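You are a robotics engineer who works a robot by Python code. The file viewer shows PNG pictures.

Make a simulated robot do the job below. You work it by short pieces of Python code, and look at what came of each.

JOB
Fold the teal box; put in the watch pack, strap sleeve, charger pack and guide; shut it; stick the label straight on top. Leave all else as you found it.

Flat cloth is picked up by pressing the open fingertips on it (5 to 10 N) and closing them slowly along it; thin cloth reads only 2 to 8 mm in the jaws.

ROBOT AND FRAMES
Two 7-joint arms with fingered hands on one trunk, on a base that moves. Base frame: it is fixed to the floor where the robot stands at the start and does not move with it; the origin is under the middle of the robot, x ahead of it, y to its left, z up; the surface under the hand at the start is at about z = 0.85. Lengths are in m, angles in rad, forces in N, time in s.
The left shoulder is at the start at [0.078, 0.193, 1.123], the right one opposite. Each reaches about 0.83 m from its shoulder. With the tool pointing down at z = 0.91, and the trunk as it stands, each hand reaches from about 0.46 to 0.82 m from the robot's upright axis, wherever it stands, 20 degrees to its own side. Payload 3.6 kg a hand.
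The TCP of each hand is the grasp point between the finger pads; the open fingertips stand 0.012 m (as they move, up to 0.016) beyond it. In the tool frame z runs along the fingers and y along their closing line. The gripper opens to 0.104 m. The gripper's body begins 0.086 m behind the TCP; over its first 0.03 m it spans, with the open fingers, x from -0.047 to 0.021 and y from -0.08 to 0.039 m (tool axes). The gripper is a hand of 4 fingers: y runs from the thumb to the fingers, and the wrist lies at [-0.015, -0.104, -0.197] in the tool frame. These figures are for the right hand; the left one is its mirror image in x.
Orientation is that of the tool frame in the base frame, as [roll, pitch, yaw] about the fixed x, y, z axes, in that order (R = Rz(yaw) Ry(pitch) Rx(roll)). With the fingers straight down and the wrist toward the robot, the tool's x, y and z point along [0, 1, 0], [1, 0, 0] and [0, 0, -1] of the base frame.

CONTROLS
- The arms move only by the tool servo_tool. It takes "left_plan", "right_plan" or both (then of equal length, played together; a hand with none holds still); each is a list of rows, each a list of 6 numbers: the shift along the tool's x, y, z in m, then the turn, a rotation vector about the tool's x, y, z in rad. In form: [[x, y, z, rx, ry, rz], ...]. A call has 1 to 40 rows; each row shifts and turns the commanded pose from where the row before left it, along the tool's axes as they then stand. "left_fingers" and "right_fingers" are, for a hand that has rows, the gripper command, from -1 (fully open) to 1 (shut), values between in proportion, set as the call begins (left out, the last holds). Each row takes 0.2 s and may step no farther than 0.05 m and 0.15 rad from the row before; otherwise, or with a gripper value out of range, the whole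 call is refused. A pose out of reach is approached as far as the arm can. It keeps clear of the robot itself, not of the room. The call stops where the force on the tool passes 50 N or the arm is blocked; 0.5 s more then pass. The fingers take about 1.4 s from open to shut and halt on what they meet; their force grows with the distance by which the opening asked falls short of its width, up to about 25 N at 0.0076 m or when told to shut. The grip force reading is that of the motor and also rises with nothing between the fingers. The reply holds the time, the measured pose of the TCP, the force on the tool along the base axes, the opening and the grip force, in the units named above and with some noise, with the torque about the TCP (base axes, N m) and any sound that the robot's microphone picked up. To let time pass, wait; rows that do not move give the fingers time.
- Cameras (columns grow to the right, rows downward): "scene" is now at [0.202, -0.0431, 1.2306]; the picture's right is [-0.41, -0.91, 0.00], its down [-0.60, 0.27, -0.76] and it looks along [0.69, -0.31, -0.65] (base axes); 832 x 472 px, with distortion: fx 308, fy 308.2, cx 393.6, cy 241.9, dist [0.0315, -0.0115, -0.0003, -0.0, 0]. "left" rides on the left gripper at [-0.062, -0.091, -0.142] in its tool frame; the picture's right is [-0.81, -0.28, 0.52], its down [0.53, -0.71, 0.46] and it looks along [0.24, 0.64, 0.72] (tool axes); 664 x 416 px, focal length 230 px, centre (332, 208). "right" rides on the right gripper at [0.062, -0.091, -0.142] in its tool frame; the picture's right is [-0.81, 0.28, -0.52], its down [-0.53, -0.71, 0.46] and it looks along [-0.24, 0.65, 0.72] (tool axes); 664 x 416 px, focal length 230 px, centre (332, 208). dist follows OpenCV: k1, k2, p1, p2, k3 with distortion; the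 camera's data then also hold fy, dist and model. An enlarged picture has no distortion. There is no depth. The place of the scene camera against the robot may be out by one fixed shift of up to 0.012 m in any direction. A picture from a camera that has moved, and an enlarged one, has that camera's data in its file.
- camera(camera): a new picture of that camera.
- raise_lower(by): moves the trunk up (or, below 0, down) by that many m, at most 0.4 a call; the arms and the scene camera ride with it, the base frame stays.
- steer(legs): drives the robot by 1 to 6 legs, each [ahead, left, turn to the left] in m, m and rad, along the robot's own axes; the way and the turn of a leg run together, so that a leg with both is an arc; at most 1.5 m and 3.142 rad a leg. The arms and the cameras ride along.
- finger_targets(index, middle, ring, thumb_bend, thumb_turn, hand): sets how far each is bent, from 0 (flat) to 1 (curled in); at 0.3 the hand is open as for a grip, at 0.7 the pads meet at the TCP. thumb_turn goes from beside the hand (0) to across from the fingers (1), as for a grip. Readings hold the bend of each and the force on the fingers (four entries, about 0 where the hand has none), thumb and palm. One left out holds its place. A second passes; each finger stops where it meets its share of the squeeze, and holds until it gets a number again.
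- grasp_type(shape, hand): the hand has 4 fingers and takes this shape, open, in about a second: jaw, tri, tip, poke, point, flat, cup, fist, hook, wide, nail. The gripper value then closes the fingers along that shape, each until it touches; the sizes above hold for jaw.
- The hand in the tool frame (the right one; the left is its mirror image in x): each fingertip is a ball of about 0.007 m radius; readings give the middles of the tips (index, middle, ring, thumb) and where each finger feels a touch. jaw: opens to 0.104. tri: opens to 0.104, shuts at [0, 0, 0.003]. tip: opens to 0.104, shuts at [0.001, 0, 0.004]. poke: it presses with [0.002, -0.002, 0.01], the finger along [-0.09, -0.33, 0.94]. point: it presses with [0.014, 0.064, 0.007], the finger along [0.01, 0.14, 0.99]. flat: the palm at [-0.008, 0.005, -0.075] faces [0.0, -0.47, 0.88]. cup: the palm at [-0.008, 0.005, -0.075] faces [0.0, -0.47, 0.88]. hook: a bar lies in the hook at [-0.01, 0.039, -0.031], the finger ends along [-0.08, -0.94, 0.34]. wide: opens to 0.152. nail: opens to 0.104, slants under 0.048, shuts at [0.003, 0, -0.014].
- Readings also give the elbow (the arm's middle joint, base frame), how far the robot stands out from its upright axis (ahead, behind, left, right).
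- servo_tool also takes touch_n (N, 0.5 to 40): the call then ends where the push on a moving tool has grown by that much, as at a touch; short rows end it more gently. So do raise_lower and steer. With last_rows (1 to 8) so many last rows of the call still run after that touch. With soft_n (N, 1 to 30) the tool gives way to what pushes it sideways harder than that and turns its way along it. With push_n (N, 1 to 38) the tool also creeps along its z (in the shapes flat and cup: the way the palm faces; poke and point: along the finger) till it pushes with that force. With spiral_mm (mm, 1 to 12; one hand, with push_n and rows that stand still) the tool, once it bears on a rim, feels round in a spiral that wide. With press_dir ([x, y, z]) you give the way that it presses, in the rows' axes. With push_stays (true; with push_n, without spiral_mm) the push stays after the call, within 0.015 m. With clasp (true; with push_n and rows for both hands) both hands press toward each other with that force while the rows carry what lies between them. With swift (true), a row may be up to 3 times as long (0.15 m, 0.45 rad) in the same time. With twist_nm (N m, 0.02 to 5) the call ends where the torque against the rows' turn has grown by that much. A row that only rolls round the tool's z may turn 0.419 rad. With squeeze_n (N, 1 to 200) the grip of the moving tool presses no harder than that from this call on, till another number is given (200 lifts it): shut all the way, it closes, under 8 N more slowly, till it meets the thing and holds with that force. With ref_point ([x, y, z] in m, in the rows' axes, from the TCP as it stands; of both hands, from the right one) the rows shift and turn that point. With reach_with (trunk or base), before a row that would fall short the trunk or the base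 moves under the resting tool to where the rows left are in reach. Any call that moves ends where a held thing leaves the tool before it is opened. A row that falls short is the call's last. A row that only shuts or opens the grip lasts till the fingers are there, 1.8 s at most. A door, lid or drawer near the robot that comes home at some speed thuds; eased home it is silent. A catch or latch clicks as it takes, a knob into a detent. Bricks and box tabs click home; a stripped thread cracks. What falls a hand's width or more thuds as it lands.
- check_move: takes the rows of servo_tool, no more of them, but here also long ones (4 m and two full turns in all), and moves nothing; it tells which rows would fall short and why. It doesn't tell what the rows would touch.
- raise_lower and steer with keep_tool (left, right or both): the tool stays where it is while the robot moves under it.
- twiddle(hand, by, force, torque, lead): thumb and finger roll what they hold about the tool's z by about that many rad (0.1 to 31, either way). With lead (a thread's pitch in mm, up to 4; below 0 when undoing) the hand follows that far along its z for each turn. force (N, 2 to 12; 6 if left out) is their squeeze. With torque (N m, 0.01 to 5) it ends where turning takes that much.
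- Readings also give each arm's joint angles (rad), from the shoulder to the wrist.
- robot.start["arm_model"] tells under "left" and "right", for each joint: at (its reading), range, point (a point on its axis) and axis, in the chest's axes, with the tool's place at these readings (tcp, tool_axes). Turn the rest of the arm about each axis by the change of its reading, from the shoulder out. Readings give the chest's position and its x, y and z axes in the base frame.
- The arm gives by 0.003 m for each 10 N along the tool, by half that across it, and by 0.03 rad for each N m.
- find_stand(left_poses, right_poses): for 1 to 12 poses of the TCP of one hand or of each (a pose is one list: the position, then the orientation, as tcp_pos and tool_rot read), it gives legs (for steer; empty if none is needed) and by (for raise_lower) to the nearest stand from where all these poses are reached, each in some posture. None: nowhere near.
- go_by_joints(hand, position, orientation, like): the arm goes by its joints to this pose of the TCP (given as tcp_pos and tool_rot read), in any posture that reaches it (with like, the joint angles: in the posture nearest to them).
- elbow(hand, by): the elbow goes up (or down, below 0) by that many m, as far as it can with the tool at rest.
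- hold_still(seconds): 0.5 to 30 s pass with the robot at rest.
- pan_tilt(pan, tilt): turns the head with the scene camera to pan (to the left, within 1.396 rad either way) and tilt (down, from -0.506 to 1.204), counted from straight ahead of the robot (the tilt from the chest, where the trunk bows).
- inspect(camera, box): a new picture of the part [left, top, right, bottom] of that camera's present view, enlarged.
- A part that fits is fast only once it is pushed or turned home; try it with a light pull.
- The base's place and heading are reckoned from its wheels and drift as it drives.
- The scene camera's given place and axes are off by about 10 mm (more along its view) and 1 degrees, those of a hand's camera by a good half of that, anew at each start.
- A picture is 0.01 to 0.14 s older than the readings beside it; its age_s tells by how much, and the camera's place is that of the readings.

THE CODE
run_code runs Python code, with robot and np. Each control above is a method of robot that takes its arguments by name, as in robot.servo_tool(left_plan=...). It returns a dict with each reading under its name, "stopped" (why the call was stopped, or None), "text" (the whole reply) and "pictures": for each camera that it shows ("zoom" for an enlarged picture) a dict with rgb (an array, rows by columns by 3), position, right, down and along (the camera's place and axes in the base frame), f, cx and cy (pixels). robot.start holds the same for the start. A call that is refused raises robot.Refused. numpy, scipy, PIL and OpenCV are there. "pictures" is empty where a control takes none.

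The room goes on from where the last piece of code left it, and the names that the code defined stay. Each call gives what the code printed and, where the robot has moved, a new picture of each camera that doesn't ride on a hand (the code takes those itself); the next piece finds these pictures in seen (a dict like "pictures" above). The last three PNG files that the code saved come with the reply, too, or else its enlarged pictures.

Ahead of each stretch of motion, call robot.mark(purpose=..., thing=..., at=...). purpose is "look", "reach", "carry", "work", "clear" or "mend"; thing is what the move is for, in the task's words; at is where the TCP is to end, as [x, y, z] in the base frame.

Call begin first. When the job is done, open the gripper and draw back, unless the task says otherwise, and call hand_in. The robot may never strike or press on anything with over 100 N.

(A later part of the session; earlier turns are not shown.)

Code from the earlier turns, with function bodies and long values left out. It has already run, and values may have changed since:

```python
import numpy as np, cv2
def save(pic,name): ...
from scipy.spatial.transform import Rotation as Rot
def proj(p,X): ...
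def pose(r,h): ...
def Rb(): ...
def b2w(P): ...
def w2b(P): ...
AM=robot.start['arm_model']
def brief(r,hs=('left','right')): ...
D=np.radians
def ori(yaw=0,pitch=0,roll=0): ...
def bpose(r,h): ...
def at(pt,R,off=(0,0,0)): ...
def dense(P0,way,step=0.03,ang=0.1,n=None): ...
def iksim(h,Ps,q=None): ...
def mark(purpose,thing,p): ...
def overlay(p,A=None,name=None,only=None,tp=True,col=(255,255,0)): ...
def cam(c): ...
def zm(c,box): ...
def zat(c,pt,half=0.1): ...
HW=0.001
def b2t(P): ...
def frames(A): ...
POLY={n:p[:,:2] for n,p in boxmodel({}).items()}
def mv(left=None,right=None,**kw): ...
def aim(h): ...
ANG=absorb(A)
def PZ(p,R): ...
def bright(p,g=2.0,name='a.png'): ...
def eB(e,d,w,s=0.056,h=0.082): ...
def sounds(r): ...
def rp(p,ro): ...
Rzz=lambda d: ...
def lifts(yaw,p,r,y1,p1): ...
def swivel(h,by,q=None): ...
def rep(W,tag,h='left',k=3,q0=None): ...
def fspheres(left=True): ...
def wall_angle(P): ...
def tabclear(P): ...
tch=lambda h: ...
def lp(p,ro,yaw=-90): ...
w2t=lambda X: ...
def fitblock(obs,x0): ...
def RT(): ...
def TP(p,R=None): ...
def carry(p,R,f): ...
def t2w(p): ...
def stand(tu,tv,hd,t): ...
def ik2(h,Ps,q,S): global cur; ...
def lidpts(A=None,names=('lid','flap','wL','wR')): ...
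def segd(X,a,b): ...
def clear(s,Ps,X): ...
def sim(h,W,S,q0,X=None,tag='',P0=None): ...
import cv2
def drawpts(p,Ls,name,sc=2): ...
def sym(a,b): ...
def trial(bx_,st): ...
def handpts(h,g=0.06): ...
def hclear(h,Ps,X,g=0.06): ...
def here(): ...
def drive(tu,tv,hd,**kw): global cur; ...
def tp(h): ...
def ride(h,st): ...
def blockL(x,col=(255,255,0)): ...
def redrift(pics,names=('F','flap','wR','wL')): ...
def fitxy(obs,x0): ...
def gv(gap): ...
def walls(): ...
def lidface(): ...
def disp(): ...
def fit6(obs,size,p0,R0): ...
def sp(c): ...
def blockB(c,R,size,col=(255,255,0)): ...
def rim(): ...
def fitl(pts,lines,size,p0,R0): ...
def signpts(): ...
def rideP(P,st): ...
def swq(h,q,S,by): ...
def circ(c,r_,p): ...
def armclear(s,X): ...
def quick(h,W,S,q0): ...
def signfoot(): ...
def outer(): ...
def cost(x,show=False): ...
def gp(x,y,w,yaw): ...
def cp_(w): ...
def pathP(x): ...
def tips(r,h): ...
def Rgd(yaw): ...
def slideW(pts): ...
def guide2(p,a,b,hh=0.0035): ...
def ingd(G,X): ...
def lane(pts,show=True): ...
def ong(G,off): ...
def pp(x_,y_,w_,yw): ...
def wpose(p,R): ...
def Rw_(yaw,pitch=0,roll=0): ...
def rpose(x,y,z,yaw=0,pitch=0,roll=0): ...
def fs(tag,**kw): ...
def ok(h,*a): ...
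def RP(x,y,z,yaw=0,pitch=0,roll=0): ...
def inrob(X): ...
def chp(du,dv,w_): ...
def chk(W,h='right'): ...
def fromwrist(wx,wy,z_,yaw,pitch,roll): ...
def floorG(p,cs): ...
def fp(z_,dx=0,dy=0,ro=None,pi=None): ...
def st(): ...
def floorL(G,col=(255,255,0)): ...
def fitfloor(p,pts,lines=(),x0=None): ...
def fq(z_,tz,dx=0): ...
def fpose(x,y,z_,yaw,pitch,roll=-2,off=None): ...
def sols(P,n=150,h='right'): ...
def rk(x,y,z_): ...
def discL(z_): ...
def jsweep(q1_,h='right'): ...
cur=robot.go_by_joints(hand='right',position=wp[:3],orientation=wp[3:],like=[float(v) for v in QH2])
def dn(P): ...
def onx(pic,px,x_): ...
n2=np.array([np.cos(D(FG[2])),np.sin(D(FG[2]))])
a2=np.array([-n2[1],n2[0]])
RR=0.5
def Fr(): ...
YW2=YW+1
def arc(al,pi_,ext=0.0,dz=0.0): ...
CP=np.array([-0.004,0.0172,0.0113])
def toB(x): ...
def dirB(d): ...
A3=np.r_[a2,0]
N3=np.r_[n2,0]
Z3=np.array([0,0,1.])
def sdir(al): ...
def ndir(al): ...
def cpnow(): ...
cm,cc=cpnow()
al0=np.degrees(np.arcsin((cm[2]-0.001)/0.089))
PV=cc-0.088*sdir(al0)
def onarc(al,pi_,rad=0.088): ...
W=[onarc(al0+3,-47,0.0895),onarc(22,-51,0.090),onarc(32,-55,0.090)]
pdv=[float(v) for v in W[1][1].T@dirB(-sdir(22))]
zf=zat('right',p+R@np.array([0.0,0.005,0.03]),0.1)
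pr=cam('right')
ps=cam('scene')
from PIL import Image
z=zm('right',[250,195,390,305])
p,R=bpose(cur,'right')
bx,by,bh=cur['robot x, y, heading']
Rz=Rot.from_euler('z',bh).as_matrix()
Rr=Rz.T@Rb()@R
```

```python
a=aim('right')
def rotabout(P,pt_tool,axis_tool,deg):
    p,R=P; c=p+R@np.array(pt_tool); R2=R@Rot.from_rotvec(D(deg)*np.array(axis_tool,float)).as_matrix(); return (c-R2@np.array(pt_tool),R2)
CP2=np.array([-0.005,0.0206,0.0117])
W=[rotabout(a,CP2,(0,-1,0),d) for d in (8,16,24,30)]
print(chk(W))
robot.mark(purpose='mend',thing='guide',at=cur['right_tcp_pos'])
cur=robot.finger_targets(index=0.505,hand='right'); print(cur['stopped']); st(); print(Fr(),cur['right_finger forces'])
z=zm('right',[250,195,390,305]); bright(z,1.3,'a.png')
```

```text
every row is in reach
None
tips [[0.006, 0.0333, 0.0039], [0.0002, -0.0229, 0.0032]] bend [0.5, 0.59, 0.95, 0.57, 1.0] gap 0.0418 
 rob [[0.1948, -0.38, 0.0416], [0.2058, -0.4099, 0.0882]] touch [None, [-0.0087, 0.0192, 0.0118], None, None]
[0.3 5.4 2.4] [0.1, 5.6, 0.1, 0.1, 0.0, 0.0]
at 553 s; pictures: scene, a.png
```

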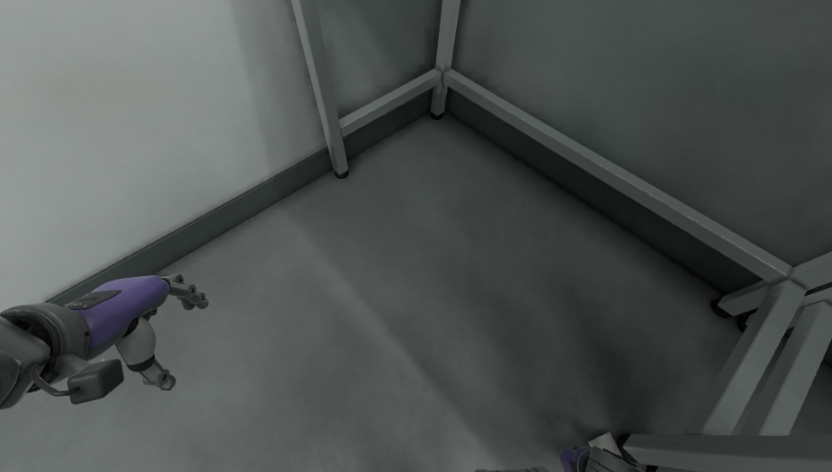

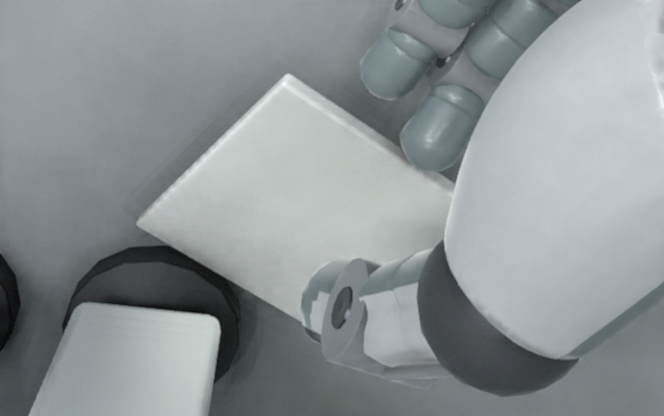

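```python
a=aim('right')
CP2=np.array([-0.006,0.020,0.0117-0.003])   # the contact, as seen from the commanded pose (3 mm of give)
W=[rotabout(a,CP2,(0,-1,0),d) for d in (4,8,12)]
r=mv(right=W,step=0.01,ang=0.04,hold=2,quiet=True); print(r['stopped'],Fr(),cur['right_finger forces'],tch('right'),cur['right_joint angles'])
if not r['stopped'] and cur['right_finger forces'][1]>2.5:
    W=[rotabout(a,CP2,(0,-1,0),d) for d in (16,20,24)]
    r=mv(right=W,step=0.01,ang=0.04,hold=2,quiet=True); print(r['stopped'],Fr(),cur['right_finger forces'],tch('right'),cur['right_joint angles'])
print(cur['right_fingertips'],inrob(cur['right_elbow']))
z=zm('right',[250,195,390,305]); bright(z,1.3,'a.png')
```

```text
None [0.7 2.6 1.5] [0.0, 4.0, 0.0, 0.1, 0.1, 0.0] [None, [-0.0055, 0.0174, 0.0099], None, None] [0.372, 0.653, -0.71, 1.267, -0.358, -0.634, -0.67]
None [-0.   3.8  3.1] [0.1, 4.3, 0.0, 0.1, 0.0, 0.0] [None, [-0.0055, 0.0182, 0.0107], None, None] [0.271, 0.606, -0.592, 1.185, -0.841, -0.422, -0.44]
[[0.006, 0.0333, 0.0039], [-0.0093, 0.0196, 0.0024], [-0.0254, -0.0071, -0.0552], [0.0002, -0.0229, 0.0032]] [ 0.0437 -0.3545  0.5345]
at 556 s; pictures: scene, a.png
```

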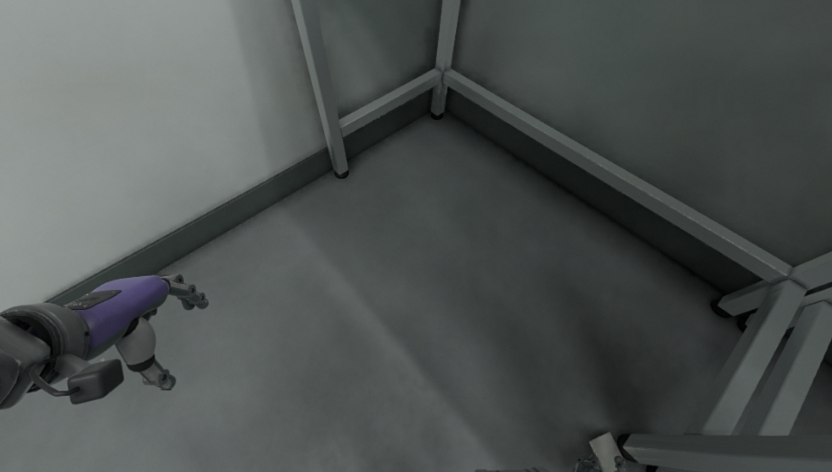

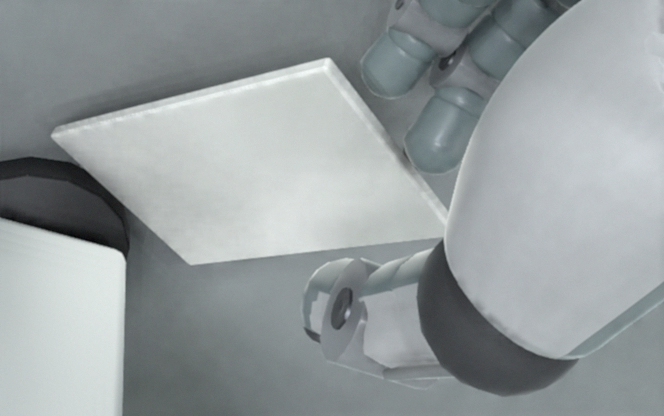

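```python
from scipy.optimize import least_squares
def fitguide(z,uv,idx=(0,1,2,3),prior=None):
    # corners (top face): 0 low/+N side.. in robot frame guess
    p,R=pose(cur,'right')
    L,Wd=0.089,0.059
    loc=np.array([[0,-Wd/2,0],[L,-Wd/2,0],[L,Wd/2,0],[0,Wd/2,0]])
    bx,by,bh=cur['robot x, y, heading']; Rz=Rot.from_euler('z',bh).as_matrix()
    al=33 if prior is None else prior
    R0=np.stack([sdir(al),N3,np.cross(sdir(al),N3)],1)
    def X(x): return (PV+x[:3]+loc@(Rot.from_rotvec(x[3:]).as_matrix()@R0).T)
    def res(x): return np.r_[(proj(z,np.array([bx,by,0])+X(x)[list(idx)]@Rz.T)-np.array(uv)).ravel(),x[:3]/0.01,x[3:]/0.3]
    s=least_squares(res,np.zeros(6)); Xr=X(s.x); Xw=np.array([bx,by,0])+Xr@Rz.T
    return Xr,(Xw-p)@R,np.round(s.fun,1)
Xr,Xt,f=fitguide(z,[(52,135),(325,66),(445,238),(190,265)])
print(np.round(Xr,4),'\n',np.round(Xt,4),f)
p,R=pose(cur,'right'); print(np.round(proj(z,tips(cur,'right')),0), proj(z,p+R@np.array(tch('right')[1])))
```

```text
[[ 0.1884 -0.4721 -0.0028]
 [ 0.1797 -0.397   0.0441]
 [ 0.2383 -0.3912  0.0457]
 [ 0.2471 -0.4663 -0.0012]] 
 [[ 0.0606  0.0183  0.081 ]
 [ 0.0219  0.0222  0.0009]
 [-0.0312  0.0188  0.0264]
 [ 0.0075  0.0149  0.1065]] [ 2.  -1.  -1.7  1.3  2.6 -1.4 -3.   0.9  0.1  0.7 -0.3 -0.1 -0.1 -0.1]
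[[390.  74.]
 [433. 154.]
 [683. 205.]
 [338. 310.]] [[397.4882 163.53  ]]
at 556 s; pictures: none, as the robot has not moved
```

```python
cur=robot.finger_targets(index=0.57,hand='right'); print(cur['stopped']); print(cur['right_fingertips'],cur['right_bend'],tch('right')); print(Fr(),cur['right_finger forces'])
z=zm('right',[250,195,390,305]); bright(z,1.3,'a.png')
```

```text
None
[[0.0058, 0.0261, 0.0042], [-0.0093, 0.0196, 0.0024], [-0.0254, -0.0071, -0.0552], [0.0002, -0.0229, 0.0032]] [0.56, 0.61, 0.95, 0.57, 1.0] [None, [-0.0051, 0.0167, 0.0104], None, None]
[-0.4  3.7  1.9] [0.3, 4.0, 0.1, 0.0, 0.0, 0.0]
at 557 s; pictures: scene, a.png
```

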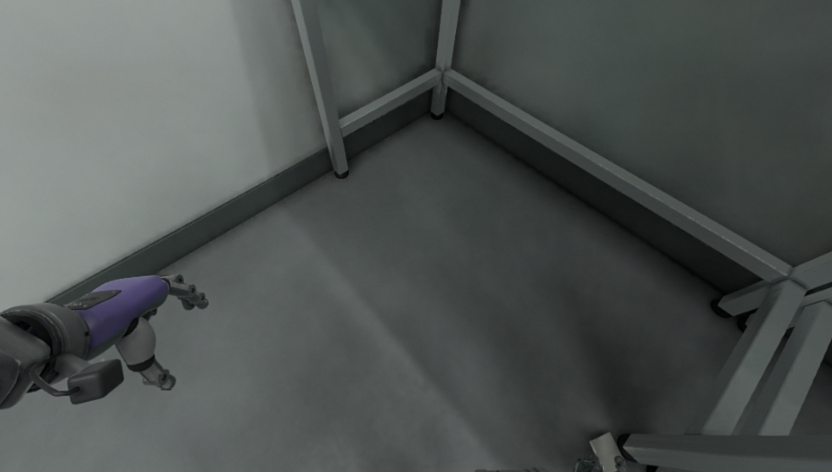

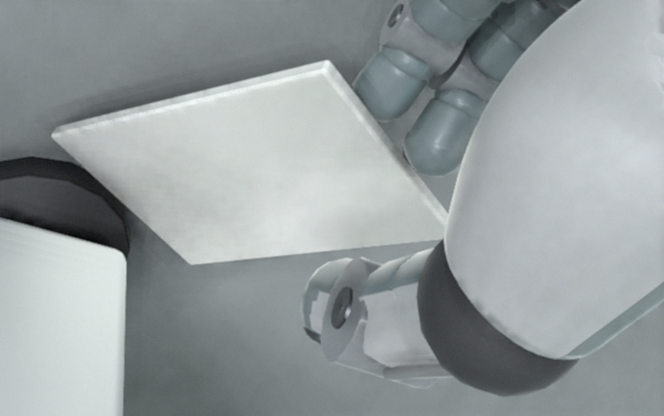

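```python
cur=robot.finger_targets(index=0.62,hand='right'); print(cur['stopped']); print(cur['right_fingertips'],cur['right_bend'],tch('right')); print(Fr(),cur['right_finger forces'])
z=zm('right',[250,195,390,305]); bright(z,1.3,'a.png')
```

```text
None
[[0.0066, 0.0238, 0.0037], [-0.0086, 0.0189, 0.0021], [-0.0254, -0.0071, -0.0552], [0.0002, -0.0229, 0.0032]] [0.57, 0.62, 0.95, 0.57, 1.0] [[0.0065, 0.0179, 0.0036], [-0.005, 0.0163, 0.0101], None, None]
[0.8 4.4 3.5] [1.4, 3.2, 0.0, 0.0, 0.0, 0.0]
at 558 s; pictures: scene, a.png
```

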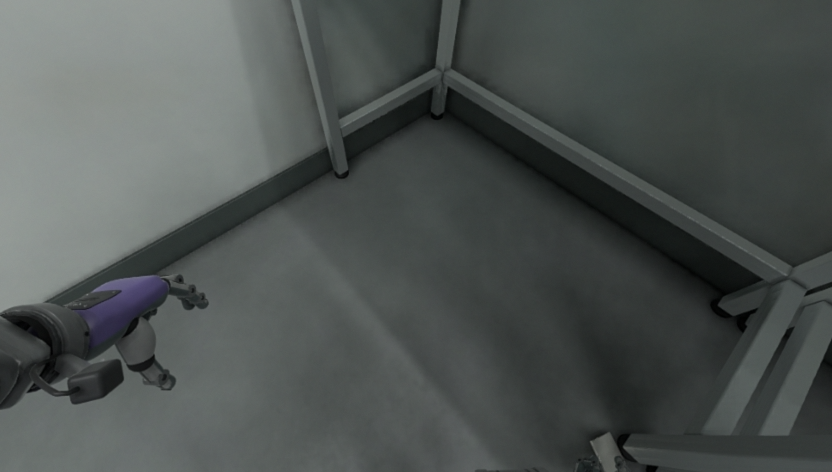

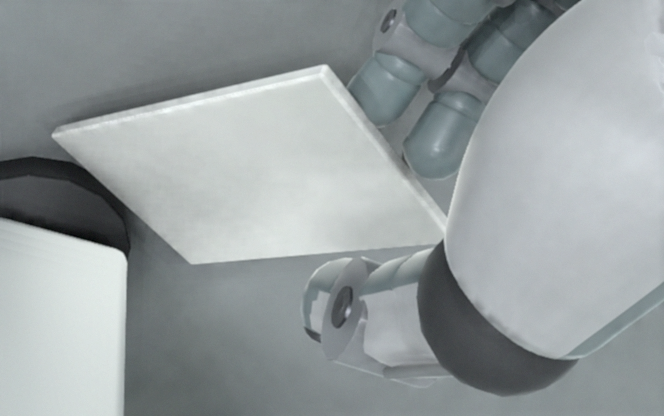

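```python
cur=robot.finger_targets(index=0.63,middle=0.55,hand='right'); print(cur['stopped']); print(cur['right_fingertips'],cur['right_bend'],tch('right')); print(Fr(),cur['right_finger forces'])
z=zm('right',[250,195,390,305]); bright(z,1.3,'a.png')
```

```text
None
[[0.0059, 0.0208, 0.0039], [-0.0087, 0.0281, 0.0018], [-0.0254, -0.0071, -0.0552], [0.0002, -0.0229, 0.0032]] [0.59, 0.56, 0.95, 0.57, 1.0] None
[ 0.4 -0.2 -1. ] [0.1, 0.0, 0.0, 0.0, 0.1, 0.1]
at 559 s; pictures: scene, a.png
```

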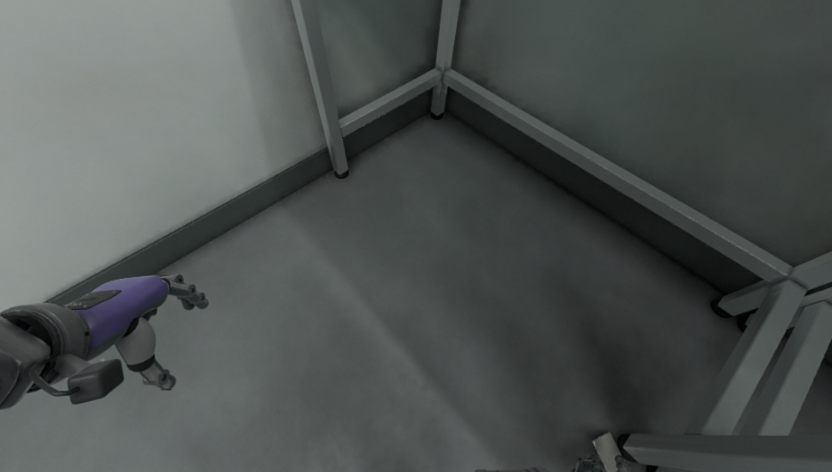

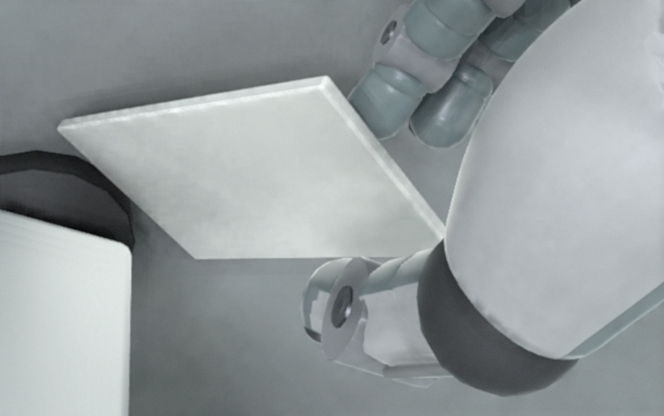

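```python
Xr,Xt,f=fitguide(z,[(58,127),(323,85),(443,256),(196,259)],prior=35); print(np.round(Xr,4),'\n',np.round(Xt,4),f)
a=aim('right'); IT=np.array([0.006,0.0208,0.0039])
i0=inrob(b2w(a[0]+a[1]@IT)); print('index aim',i0, 'meas',inrob(tips(cur,'right')[0]))
Pf=fpose(*(PV+0.069*sdir(45)),YW2,-45,RR,np.zeros(3))
i1=inrob(b2w(Pf[0]+Pf[1]@IT)); print('index end',i1,(i1-i0)@sdir(35),(i1-i0)@ndir(35),(i1-i0)@N3)
from scipy.spatial.transform import Slerp
sl=Slerp([0,1],Rot.from_matrix(np.stack([a[1],Pf[1]])))
W=[at(toB(i0+(i1-i0)*s),sl([t]).as_matrix()[0],IT) for s,t in ((0.25,0.1),(0.5,0.3),(0.7,0.55),(0.87,0.8),(1,1))]
print(chk(W))
```

```text
[[ 0.1889 -0.4725 -0.004 ]
 [ 0.1813 -0.4012  0.0487]
 [ 0.24   -0.3959  0.0499]
 [ 0.2476 -0.4672 -0.0028]] 
 [[ 0.0601  0.021   0.0818]
 [ 0.0207  0.0177  0.002 ]
 [-0.0321  0.0143  0.0283]
 [ 0.0074  0.0177  0.108 ]] [ 2.9 -0.1 -2.1  0.8  3.2 -0.8 -4.2 -0.   0.1  0.6 -0.4  0.1 -0.1 -0.2]
index aim [ 0.1955 -0.3949  0.0486] meas [ 0.1945 -0.3937  0.0485]
index end [ 0.2027 -0.4171  0.032 ] -0.02825313392718903 -0.0004025208604968129 0.004154093112683417
every row is in reach
at 559 s; pictures: scene
```

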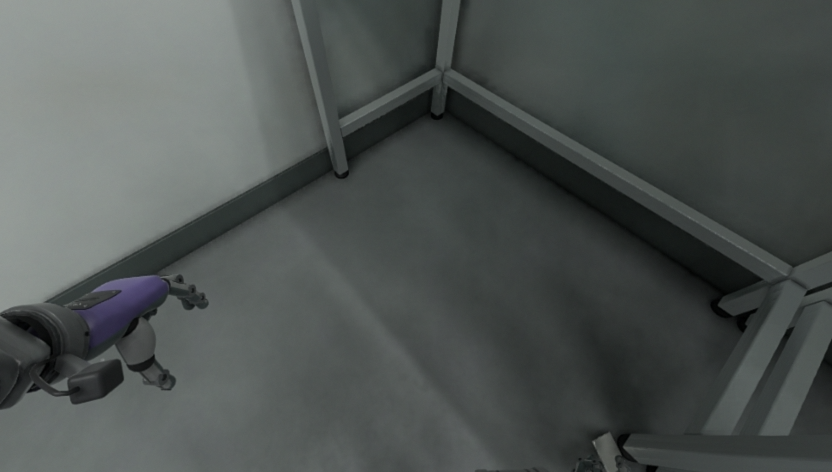

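```python
mark('mend','guide',Pf[0])
r=mv(right=W,step=0.006,ang=0.05,touch_n=4,quiet=True); print(r['stopped'],Fr(),cur['right_finger forces'],tch('right'),cur['right_joint angles'],cur['right_fingertips'])
z=zm('right',[250,195,390,305]); bright(z,1.3,'a.png')
```

```text
None [0.9 0.1 0.1] [0.1, 0.0, 0.1, 0.0, 0.2, 0.0] None [0.665, 0.792, -1.037, 1.098, 0.356, -0.464, -0.871] [[0.0059, 0.0208, 0.0039], [-0.0088, 0.0279, 0.0018], [-0.0254, -0.0071, -0.0552], [0.0002, -0.0229, 0.0032]]
at 562 s; pictures: scene, a.png
```

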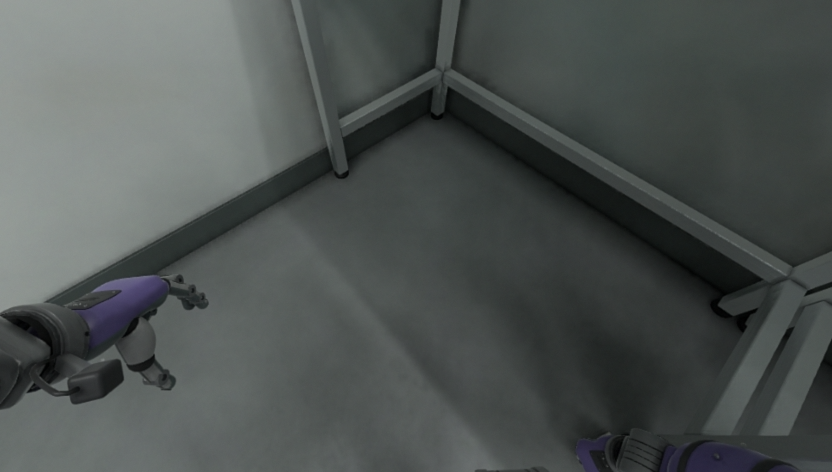

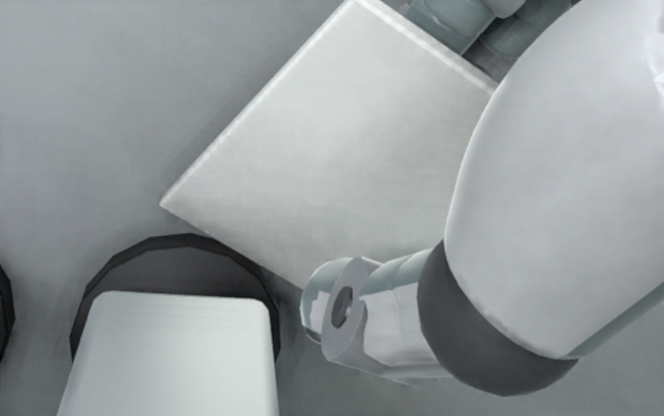

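```python
cur=robot.servo_tool(right_plan=[[0]*6]*2,right_fingers=1,squeeze_n=14); print(cur['stopped'],Fr(),cur['right_finger forces'],tch('right'),cur['right_fingertips'],cur['right_finger_gap'],cur['right_grip_force'])
z=zm('right',[250,195,390,305]); bright(z,1.3,'a.png')
```

```text
None [-0.1  0.8  1. ] [1.7, 0.2, 0.0, 0.0, 1.8, 0.0] [[0.0081, -0.0007, 0.0048], None, None, [-0.0003, -0.0052, 0.0009]] [[0.0092, 0.0039, 0.0052], [-0.009, 0.0058, 0.0043], [-0.0254, -0.0071, -0.0552], [-0.0008, -0.0121, 0.0032]] 0.0012 13.7
at 564 s; pictures: scene, a.png
```

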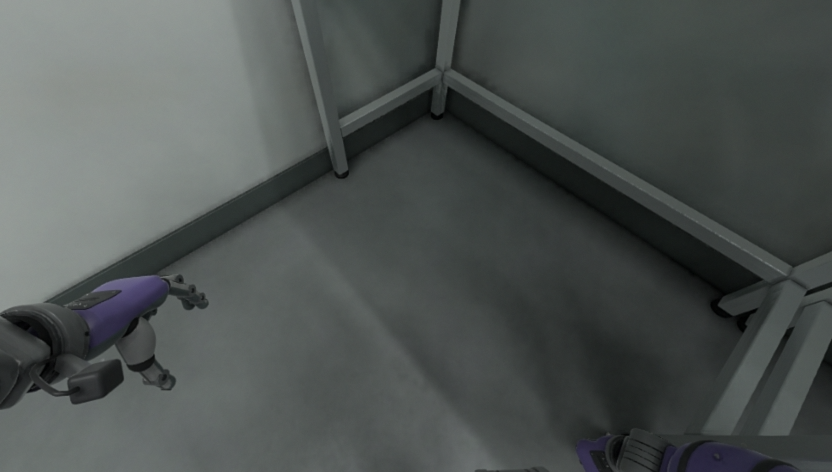

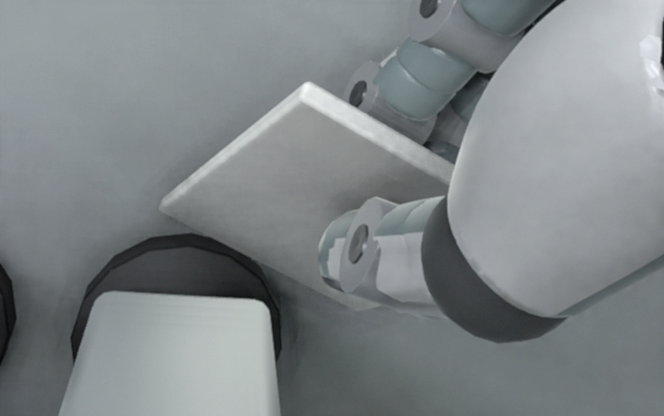

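```python
cur=robot.servo_tool(right_plan=[[0]*6]*3,right_fingers=1,squeeze_n=25); print(cur['stopped'],Fr(),cur['right_finger forces'],tch('right'),cur['right_fingertips'],cur['right_finger_gap'],cur['right_grip_force'])
z=zm('right',[250,195,390,305]); bright(z,1.3,'a.png')
```

```text
None [0.  1.2 0.2] [13.4, 9.7, 0.0, 0.1, 22.2, 0.1] [[0.0093, -0.0006, 0.0055], [-0.0081, 0.0006, 0.0028], None, [0.0007, -0.0044, 0.002]] [[0.0087, 0.0034, 0.0035], [-0.008, 0.005, 0.0015], [-0.0247, -0.0068, -0.0637], [-0.0005, -0.0098, 0.0022]] 0.0 25.7
at 565 s; pictures: scene, a.png
```

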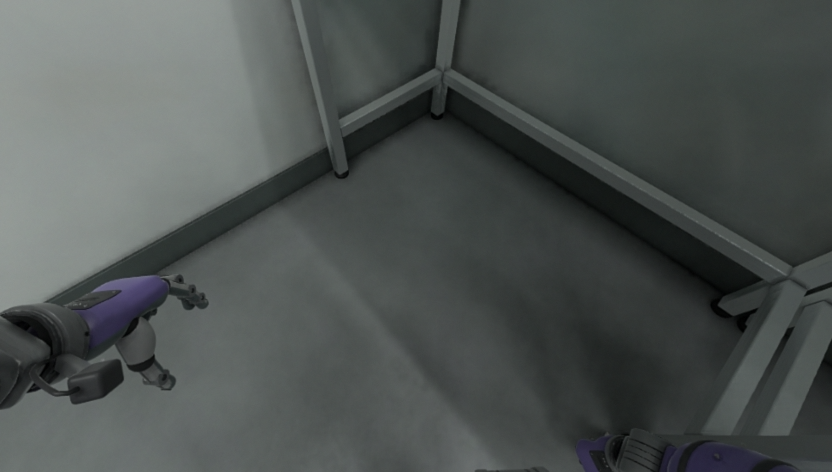

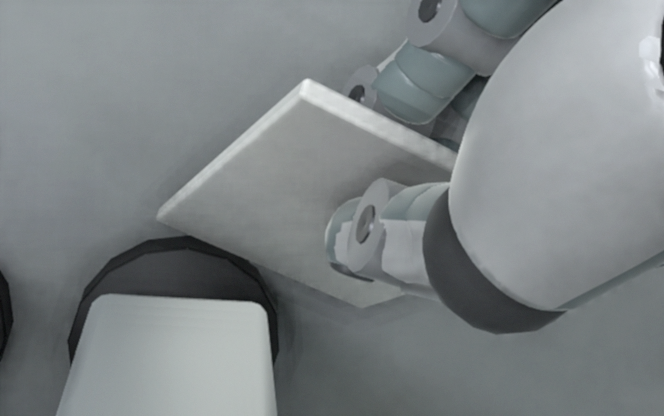

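```python
print(here(), cur['right_joint angles'])
```

```text
[-0.628 -0.647 55.188] [0.665, 0.794, -1.037, 1.1, 0.356, -0.464, -0.871]
at 565 s; pictures: none, as the robot has not moved
```

```python
W=[RP(0.206,-0.39,0.095,99,-45),RP(0.24,-0.32,0.18,80,-30),RP(0.33,-0.21,0.32,45,-10),RP(0.44,-0.07,0.48,20,12)]
a=aim('right'); Ps=dense(a,W,0.03,0.1); s=iksim('right',Ps)
for x,P in list(zip(s,Ps))[::3]+[(s[-1],Ps[-1])]:
    print(np.round(x[0],2),round(x[2],4),'elbow t',np.round(b2t(x[1][3]),3),'wrist t',np.round(b2t(x[1][5]),3),'tcp t',np.round(b2t(P[0]),3))
print(chk(W))
S=stand(-0.628,-0.647,55.2,0.15); print(S['chest position'])
Pup=RP(0.44,-0.07,0.48+0.506,20,12)
s2=sim('right',[Pup],S,s[-1][0]); print(b2t(s2[-1][1][5]))
```

```text
[ 0.59  0.85 -0.98  1.3   0.26 -0.57 -0.78] 0.0001 elbow t [-0.22  -0.777 -0.298] wrist t [-0.225 -0.666 -0.566] tcp t [-0.173 -0.709 -0.779]
[ 0.52  0.99 -0.91  1.65  0.35 -0.71 -0.66] 0.0 elbow t [-0.198 -0.797 -0.264] wrist t [-0.234 -0.639 -0.503] tcp t [-0.205 -0.673 -0.722]
[ 0.5   1.11 -0.84  1.88  0.55 -0.71 -0.53] 0.0 elbow t [-0.176 -0.803 -0.233] wrist t [-0.224 -0.616 -0.448] tcp t [-0.228 -0.632 -0.671]
[ 0.44  1.18 -0.7   2.08  0.56 -0.71 -0.27] 0.0 elbow t [-0.165 -0.808 -0.211] wrist t [-0.224 -0.594 -0.396] tcp t [-0.243 -0.581 -0.618]
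[ 0.37  1.21 -0.55  2.25  0.53 -0.73  0.03] 0.0 elbow t [-0.163 -0.813 -0.2  ] wrist t [-0.231 -0.574 -0.348] tcp t [-0.257 -0.53  -0.566]
[ 0.34  1.14 -0.42  2.42  0.44 -0.85  0.29] 0.0 elbow t [-0.174 -0.816 -0.215] wrist t [-0.251 -0.551 -0.302] tcp t [-0.274 -0.474 -0.511]
[ 0.47  0.92 -0.41  2.51  0.3  -1.1   0.41] 0.0319 elbow t [-0.207 -0.797 -0.272] wrist t [-0.277 -0.516 -0.27 ] tcp t [-0.293 -0.41  -0.451]
[ 0.67  0.62 -0.52  2.51  0.1  -1.41  0.47] 0.0755 elbow t [-0.249 -0.733 -0.34 ] wrist t [-0.311 -0.465 -0.25 ] tcp t [-0.313 -0.347 -0.391]
[ 0.74  0.51 -0.58  2.51  0.01 -1.5   0.48] 0.077 elbow t [-0.265 -0.701 -0.358] wrist t [-0.329 -0.446 -0.237] tcp t [-0.319 -0.325 -0.371]
right hand would fall short: row 12, 13, 14, 15 (row 12: joint 4 at its end (1 is at the shoulder); short by 0.013 m and 0.035 rad; the last pose is in reach with the trunk moved by 0.1 m; with reach_with the robot looks for a place from which the rows are in reach)
[-0.1946 -0.594   1.2875]
 err 0.0 elbow tv [-0.717 -0.717] minw 0.174 wrist tv max -0.468 q4 [2.23 2.23] q6 [-1.38 -1.38] clear [0.621 0.509 0.43 ] 
   qend [ 0.59  0.5  -0.6   2.23  0.28 -1.38  0.5 ] elbow [-0.276 -0.717  0.174]
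[-0.3414 -0.4675  0.3062]
at 565 s; pictures: scene
```

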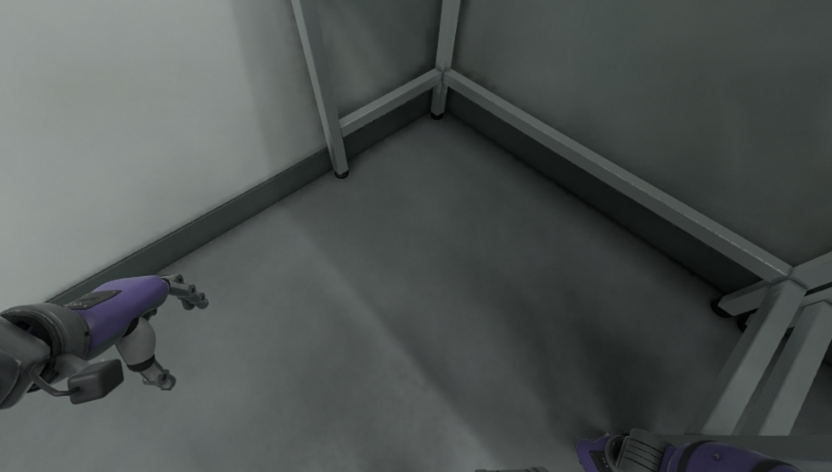

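```python
print('elbow now',np.round(w2t(cur['right_elbow']),3))
P=RP(0.206,-0.392,0.086,99,-45)
mark('mend','guide',P[0])
r=mv(right=[P],step=0.012,ang=0.05,quiet=True); print(r['stopped'],Fr(),cur['right_finger forces'],'elbow',np.round(w2t(cur['right_elbow']),3))
z=zm('right',[250,195,390,305]); bright(z,1.3,'a.png')
```

```text
elbow now [-0.227 -0.761 -0.315]
None [ 0.4 -0.2  0.3] [12.1, 10.3, 0.1, 0.1, 22.2, 0.0] elbow [-0.222 -0.782 -0.293]
at 566 s; pictures: scene, a.png
```

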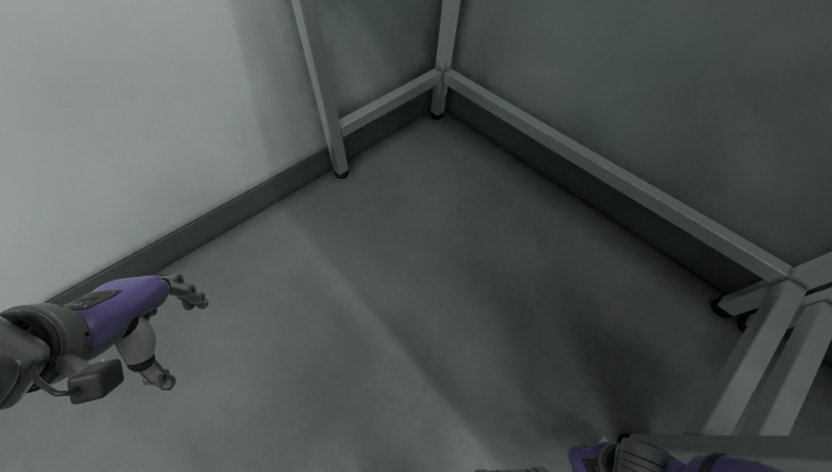

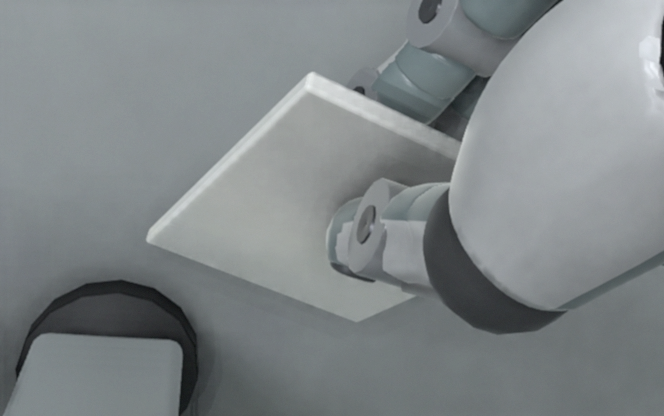

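```python
S1=(-0.78,-0.53,52)
mark('mend','guide',ride('right',S1)[0])
r=drive(*S1)
if not r['stopped']:
    robot.mark(purpose='mend',thing='guide',at=[cur['right_tcp_pos'][0],cur['right_tcp_pos'][1],cur['right_tcp_pos'][2]+0.506])
    cur=robot.raise_lower(by=0.4); print(cur['stopped'],cur['trunk travel left (down, up)'])
    if not cur['stopped']:
        cur=robot.raise_lower(by=0.106); print(cur['stopped'],cur['trunk travel left (down, up)'])
brief(cur); print(tp('right'),tp('left'),cur['chest position'],cur['chest axes'])
```

```text
[]
stand [-0.786 -0.527 52.037] stopped None None
None [-0.401, 0.136]
None [-0.507, 0.03]
left tcp(b) [-0.682   0.209   0.0937] F(b) [ 0.8  0.1 -0.1] gap 0.0851 ff [0.0, 0.1, 0.0, 0.0, 0.0, 0.0] elbow(b) [-1.023  0.133  0.225] q [0.489, 0.819, -0.298, 2.065, 0.648, -1.492, 0.55]
right tcp(b) [-0.4536 -0.4471 -0.2592] F(b) [-0.2  0.7 -0.9] gap 0.0 ff [13.0, 9.8, 0.0, 0.0, 22.6, 0.1] elbow(b) [-0.567 -0.537  0.193] q [0.321, 0.775, -1.038, 1.199, 0.543, -0.73, -1.044]
(array([-0.3511, -0.6045, -0.2592]), np.float64(151.2), 'elbow', array([-0.439, -0.72 ,  0.193])) (array([-0.7332, -0.0243,  0.0937]), np.float64(51.9), 'elbow', array([-1.045, -0.182,  0.225])) [-0.3202, -0.439, 1.2879] [[0.7504, 0.6136, -0.2457], [-0.633, 0.7741, 0.0], [0.1902, 0.1555, 0.9693]]
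at 576 s; pictures: scene
```

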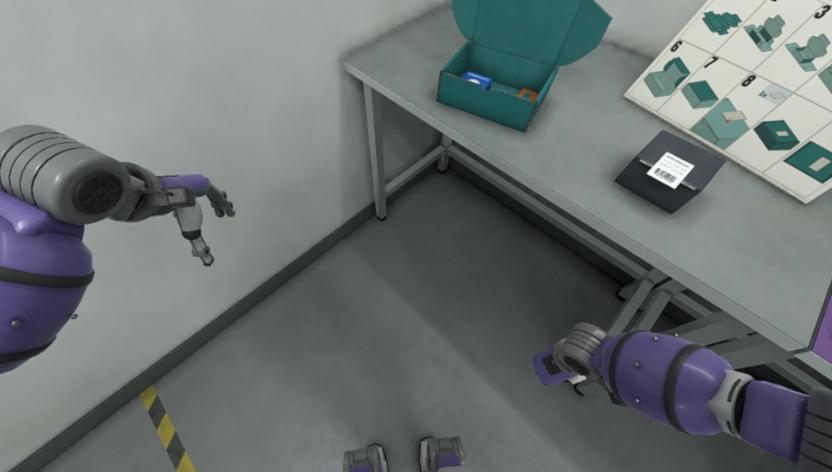

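```python
zs=zat('scene',(0.03,0,0.10),0.3); overlay(zs,name='b.png',only=['F','flap','wR','wL','lid'],tp=False)
z=zm('right',[250,195,390,305]); bright(z,1.3,'a.png')
print(ANG)
```

```text
{'F': 90.5, 'eFR': 90, 'eFL': 90, 'B': 88.11835638992756, 'lid': 0.7208252196609845, 'wR': 12.010278968198499, 'flap': 10.904542586415596, 'wL': 3.0107244433942655, 'eBL': 90, 'eBR': 96, 'oR': 90, 'tR': 90, 'iR': 90, 'oL': 90, 'tL': 90, 'iL': 90}
at 576 s; pictures: b.png, a.png
```

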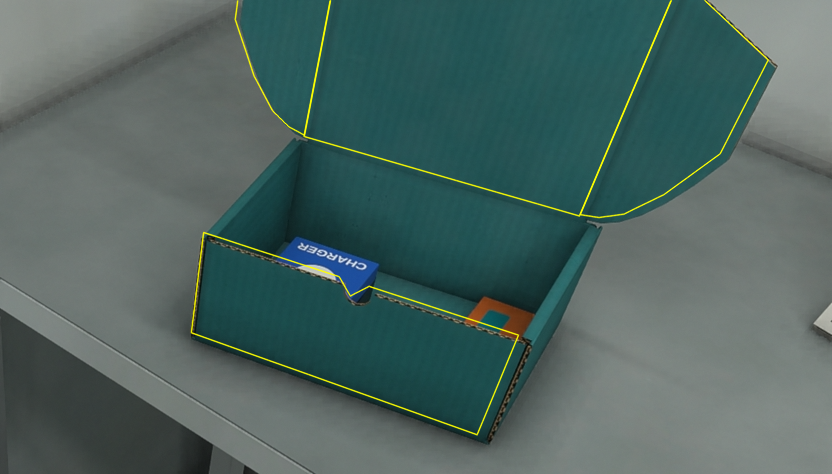

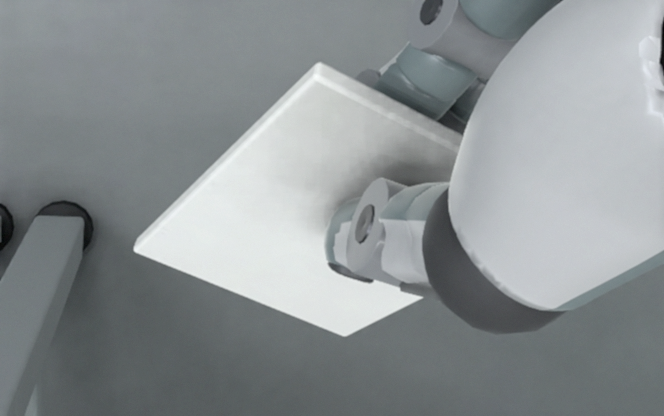

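```python
redrift([zs]); print(here())
def gtool(z,uv,idx):
    p,R=pose(cur,'right'); L,Wd=0.089,0.059
    loc=np.array([[Wd/2,0,0],[Wd/2,0,L],[-Wd/2,0,L],[-Wd/2,0,0]])  # thumb-side face
    def X(x): return np.array([0,-0.004,-0.02])+x[:3]+loc@Rot.from_rotvec(x[3:]).as_matrix().T
    def res(x):
        Q=X(x); n=Rot.from_rotvec(x[3:]).as_matrix()[:,1]; th=np.array(cur['right_fingertips'][3])
        return np.r_[(proj(z,p+Q[list(idx)]@R.T)-np.array(uv)).ravel(),((Q[0]-th)@n-0.0058)/0.0005,x[:3]/0.02,x[3:]/0.6]
    s=least_squares(res,np.zeros(6)); print(np.round(X(s.x),4),np.round(np.degrees(s.x[3:]),1),np.round(s.fun,1)); return X(s.x)
GQ=gtool(z,[(316,76),(135,251),(345,336)],(0,1,2)); print(cur['right_fingertips'],tch('right'))
S=stand(-0.50,-0.19,14,0.15)
```

```text
{'du': -5.0, 'dv': -5.4, 'yaw': -0.4} inliers 75 of 177
[-0.779 -0.525 52.425]
[[ 0.0303 -0.0057 -0.029 ]
 [ 0.0306 -0.0092  0.06  ]
 [-0.0281 -0.0025  0.0604]
 [-0.0283  0.001  -0.0286]] [ 2.2  0.3 -6.5] [ 0.   0.3 -1.1 -0.5  1.1  0.5  1.1  0.1  0.1 -0.4  0.1  0.  -0.2]
[[0.0087, 0.0034, 0.0035], [-0.0069, 0.0046, 0.0023], [-0.0246, -0.0045, -0.0659], [-0.0005, -0.0098, 0.0022]] [[0.0076, -0.0013, 0.0034], [-0.0088, 0.0009, 0.0034], None, [-0.0006, -0.0048, 0.0034]]
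at 576 s; pictures: none, as the robot has not moved
```

```python
print({k:np.round(POLY[k],4).tolist() for k in('lid','flap','wL','wR')},HW)
T=frames(ANG)
for n in('lid','flap','wL','wR'): print(n,np.round((np.c_[POLY[n],np.full(len(POLY[n]),HW+0.001),np.ones(len(POLY[n]))]@T[n].T)[:,:3],4).tolist())
print(cur['left_fingertips'],cur['left_finger_gap'])
```

```text
{'lid': [[0.155, -0.1075], [0.304, -0.1075], [0.304, 0.1075], [0.155, 0.1075]], 'flap': [[0.304, -0.102], [0.358, -0.102], [0.371, -0.095], [0.376, -0.082], [0.376, 0.082], [0.371, 0.095], [0.358, 0.102], [0.304, 0.102]], 'wL': [[0.156, 0.1075], [0.159, 0.121], [0.167, 0.136], [0.187, 0.155], [0.22, 0.176], [0.273, 0.176], [0.297, 0.1075]], 'wR': [[0.156, -0.1075], [0.159, -0.121], [0.167, -0.136], [0.187, -0.155], [0.22, -0.176], [0.273, -0.176], [0.297, -0.1075]]} 0.001
lid [[0.0781, -0.1075, 0.0795], [0.0811, -0.1075, 0.2284], [0.0811, 0.1075, 0.2284], [0.0781, 0.1075, 0.0795]]
flap [[0.0811, -0.102, 0.2283], [0.072, -0.102, 0.2815], [0.0698, -0.095, 0.2943], [0.0689, -0.082, 0.2992], [0.0689, 0.082, 0.2992], [0.0698, 0.095, 0.2943], [0.072, 0.102, 0.2815], [0.0811, 0.102, 0.2283]]
wL [[0.0781, 0.1074, 0.0805], [0.0775, 0.1209, 0.0835], [0.0768, 0.1359, 0.0915], [0.0762, 0.1549, 0.1115], [0.0758, 0.1759, 0.1445], [0.0769, 0.1759, 0.1975], [0.081, 0.1074, 0.2214]]
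wR [[0.0781, -0.1073, 0.0805], [0.0754, -0.1205, 0.0835], [0.0724, -0.1352, 0.0916], [0.0689, -0.1538, 0.1117], [0.0652, -0.1743, 0.1448], [0.0662, -0.1743, 0.1977], [0.081, -0.1073, 0.2214]]
[[-0.009, 0.0503, 0.0037], [0.0076, 0.05, 0.0043], [0.0256, -0.007, -0.055], [-0.0007, -0.0507, 0.0029]] 0.0851
at 576 s; pictures: none, as the robot has not moved
```

```python
from scipy.optimize import brentq
SG={'left':1,'right':-1}; WN={'left':'wL','right':'wR'}
def pan(n,x,y,zz=HW+0.001,A=None): return (frames(ANG if A is None else A)[n]@np.array([x,y,zz,1]))[:3]
def hR(h,yaw,p,ro): return Rot.from_euler('y',-D(ro)).as_matrix()@ori(SG[h]*yaw,p)
def wingT(h,be,a_,s_,off,A=None):
    A=dict(ANG if A is None else A); A[WN[h]]=be; return pan(WN[h],0.155+a_,SG[h]*(0.1075+s_),HW+0.001-off,A)
def forkpose(h,be,g=0.035,ro=28,p=0,a_=0.103,s_=0.052,off=0.009,bmax=62,bx=0.008,boff=0.008):
    TH=np.array([0,-g,0.003]); MI=np.array([SG[h]*bx,g,0.004])
    Tb=wingT(h,min(be,bmax),a_,s_,off); Tl=np.linalg.inv(frames(ANG)['lid'])
    f=lambda yw:(Tl@np.r_[Tb+hR(h,yw,p,ro)@(MI-TH),1])[2]-(HW+0.001+boff)
    yw=brentq(f,-150,-30); return at(wingT(h,be,a_,s_,off),hR(h,yw,p,ro),TH),yw
def tripts(h,g):
    S=handpts('right',g); S=np.vstack([S[:16],S[24:],[[-0.028,0.028,-0.085,0.009],[-0.028,0.03,-0.06,0.009],[-0.027,0.025,-0.04,0.009],[-0.026,0.005,-0.038,0.009],[-0.025,-0.007,-0.055,0.008]]]); S[8:16,0]=-0.008;S[:8,0]=0.008
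    if h=='left': S[:,0]*=-1
    return S
def sheet(n,A=None,d=0.004):
    from matplotlib.path import Path
def inpoly(n,d=0.004):
    poly=POLY[n].astype(np.float32); lo,hi=poly.min(0),poly.max(0)
    G=np.array([[x,y] for x in np.linspace(lo[0],hi[0],int((hi[0]-lo[0])/d)+2) for y in np.linspace(lo[1],hi[1],int((hi[1]-lo[1])/d)+2)])
    return G[[cv2.pointPolygonTest(poly*1000,(float(x*1000),float(y*1000)),True)>=-0.01 for x,y in G]]
GRID={n:inpoly(n) for n in('lid','flap','wL','wR')}
def sheet(n,A=None):
    G=GRID[n]; return (np.c_[G,np.full(len(G),HW+0.001),np.ones(len(G))]@frames(ANG if A is None else A)[n].T)[:,:3]
def sclear(S,P,X):
    Q=P[0]+S[:,:3]@P[1].T; d=np.linalg.norm(Q[:,None]-X[None],axis=2).min(1)-S[:,3]; return round(d.min(),4),int(d.argmin())
QL=np.array([0.3,0.7,-0.3,1.9,0.5,-1.2,0.3])
for ro,p in((28,0),(35,-10),(20,-10)):
  for h in('left','right'):
    bs=[ANG[WN[h]],20,40,62,80,98]; FP=[forkpose(h,b,ro=ro,p=p) for b in bs]; W=[f[0] for f in FP]
    print(h,ro,p,'yaw',np.round([f[1] for f in FP]),'flap',[sclear(tripts(h,.035),P,sheet('flap')) for P in W[::2]],'wing',[sclear(tripts(h,.035),P,sheet(WN[h],{**ANG,WN[h]:b})) for P,b in zip(W,bs)][::2],'min v',round(min((SG[h]*(P[0]+tripts(h,.035)[:,:3]@P[1].T)[:,1]-tripts(h,.035)[:,3]).min() for P in W),3))
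    P0=(np.array([-0.05,SG[h]*0.2,0.22]),hR(h,-20,10,10))
    sim(h,[(W[0][0]+[-0.01,0,0.04],W[0][1])]+W,S,QL,P0=P0)
print(AM['left']['range'])
```

```text
left 28 0 yaw [-110.  -96.  -80.  -64.  -64.  -64.] flap [(np.float64(0.0035), 32), (np.float64(0.0036), 32), (np.float64(0.0134), 32)] wing [(np.float64(-0.0074), 17), (np.float64(-0.0052), 17), (np.float64(-0.001), 16)] min v 0.015
 err 0.0 elbow tv [0.205 0.259] minw 0.234 wrist tv max 0.173 q4 [1.38 2.32] q6 [-1.49 -1.07] clear [0.357 0.156 0.047] 
   qend [ 0.91  0.6  -0.6   1.9   0.89 -1.1  -0.51] elbow [-0.382  0.205  0.236]
right 28 0 yaw [-103.  -96.  -80.  -64.  -64.  -64.] flap [(np.float64(0.0026), 32), (np.float64(0.0036), 32), (np.float64(0.0134), 32)] wing [(np.float64(-0.0075), 17), (np.float64(-0.0052), 17), (np.float64(-0.001), 16)] min v 0.015
 err 0.0 elbow tv [-0.561 -0.457] minw 0.224 wrist tv max -0.251 q4 [1.47 2.33] q6 [-1.41 -1.08] clear [0.361 0.163 0.05 ] 
   qend [ 0.93  0.55 -0.63  1.89  0.85 -1.11 -0.48] elbow [-0.205 -0.468  0.233]
left 35 -10 yaw [-120. -103.  -86.  -70.  -70.  -70.] flap [(np.float64(0.0151), 33), (np.float64(0.0105), 32), (np.float64(0.0175), 32)] wing [(np.float64(-0.0083), 17), (np.float64(-0.0069), 17), (np.float64(-0.0019), 17)] min v 0.007
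 err 0.0 elbow tv [0.196 0.258] minw 0.233 wrist tv max 0.15 q4 [1.58 2.32] q6 [-1.44 -1.17] clear [0.369 0.14  0.059] 
   qend [ 0.95  0.56 -0.67  1.94  0.71 -1.21 -0.49] elbow [-0.368  0.196  0.237]
right 35 -10 yaw [-111. -103.  -86.  -70.  -70.  -70.] flap [(np.float64(0.0127), 33), (np.float64(0.0105), 32), (np.float64(0.0175), 32)] wing [(np.float64(-0.0078), 17), (np.float64(-0.0069), 17), (np.float64(-0.0019), 17)] min v 0.007
 err 0.0003 elbow tv [-0.559 -0.454] minw 0.223 wrist tv max -0.222 q4 [1.63 2.34] q6 [-1.39 -1.18] clear [0.367 0.148 0.06 ] 
   qend [ 0.97  0.51 -0.71  1.92  0.67 -1.22 -0.46] elbow [-0.197 -0.454  0.236]
left 20 -10 yaw [-114. -100.  -85.  -71.  -71.  -71.] flap [(np.float64(-0.0039), 24), (np.float64(-0.001), 32), (np.float64(0.0061), 31)] wing [(np.float64(-0.0068), 17), (np.float64(-0.0053), 17), (np.float64(-0.0014), 17)] min v 0.006
 err 0.0 elbow tv [0.19  0.257] minw 0.234 wrist tv max 0.164 q4 [1.31 2.31] q6 [-1.62 -1.19] clear [0.336 0.133 0.038] 
   qend [ 1.12  0.52 -0.73  1.73  0.95 -1.37 -0.5 ] elbow [-0.332  0.192  0.267]
right 20 -10 yaw [-106. -100.  -85.  -71.  -71.  -71.] flap [(np.float64(-0.0032), 24), (np.float64(-0.001), 32), (np.float64(0.0061), 31)] wing [(np.float64(-0.0066), 17), (np.float64(-0.0053), 17), (np.float64(-0.0014), 17)] min v 0.006
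 err 0.0003 elbow tv [-0.559 -0.427] minw 0.224 wrist tv max -0.21 q4 [1.37 2.33] q6 [-1.57 -1.24] clear [0.334 0.138 0.039] 
   qend [ 1.13  0.47 -0.75  1.72  0.92 -1.37 -0.48] elbow [-0.169 -0.433  0.266]
[[-1.15192, 2.96706], [-0.40143, 2.56563], [-2.56563, 2.56563], [0.03491, 2.51327], [-2.86234, 2.86234], [-2.00713, 2.00713], [-3.00197, 3.00197]]
at 576 s; pictures: none, as the robot has not moved
```

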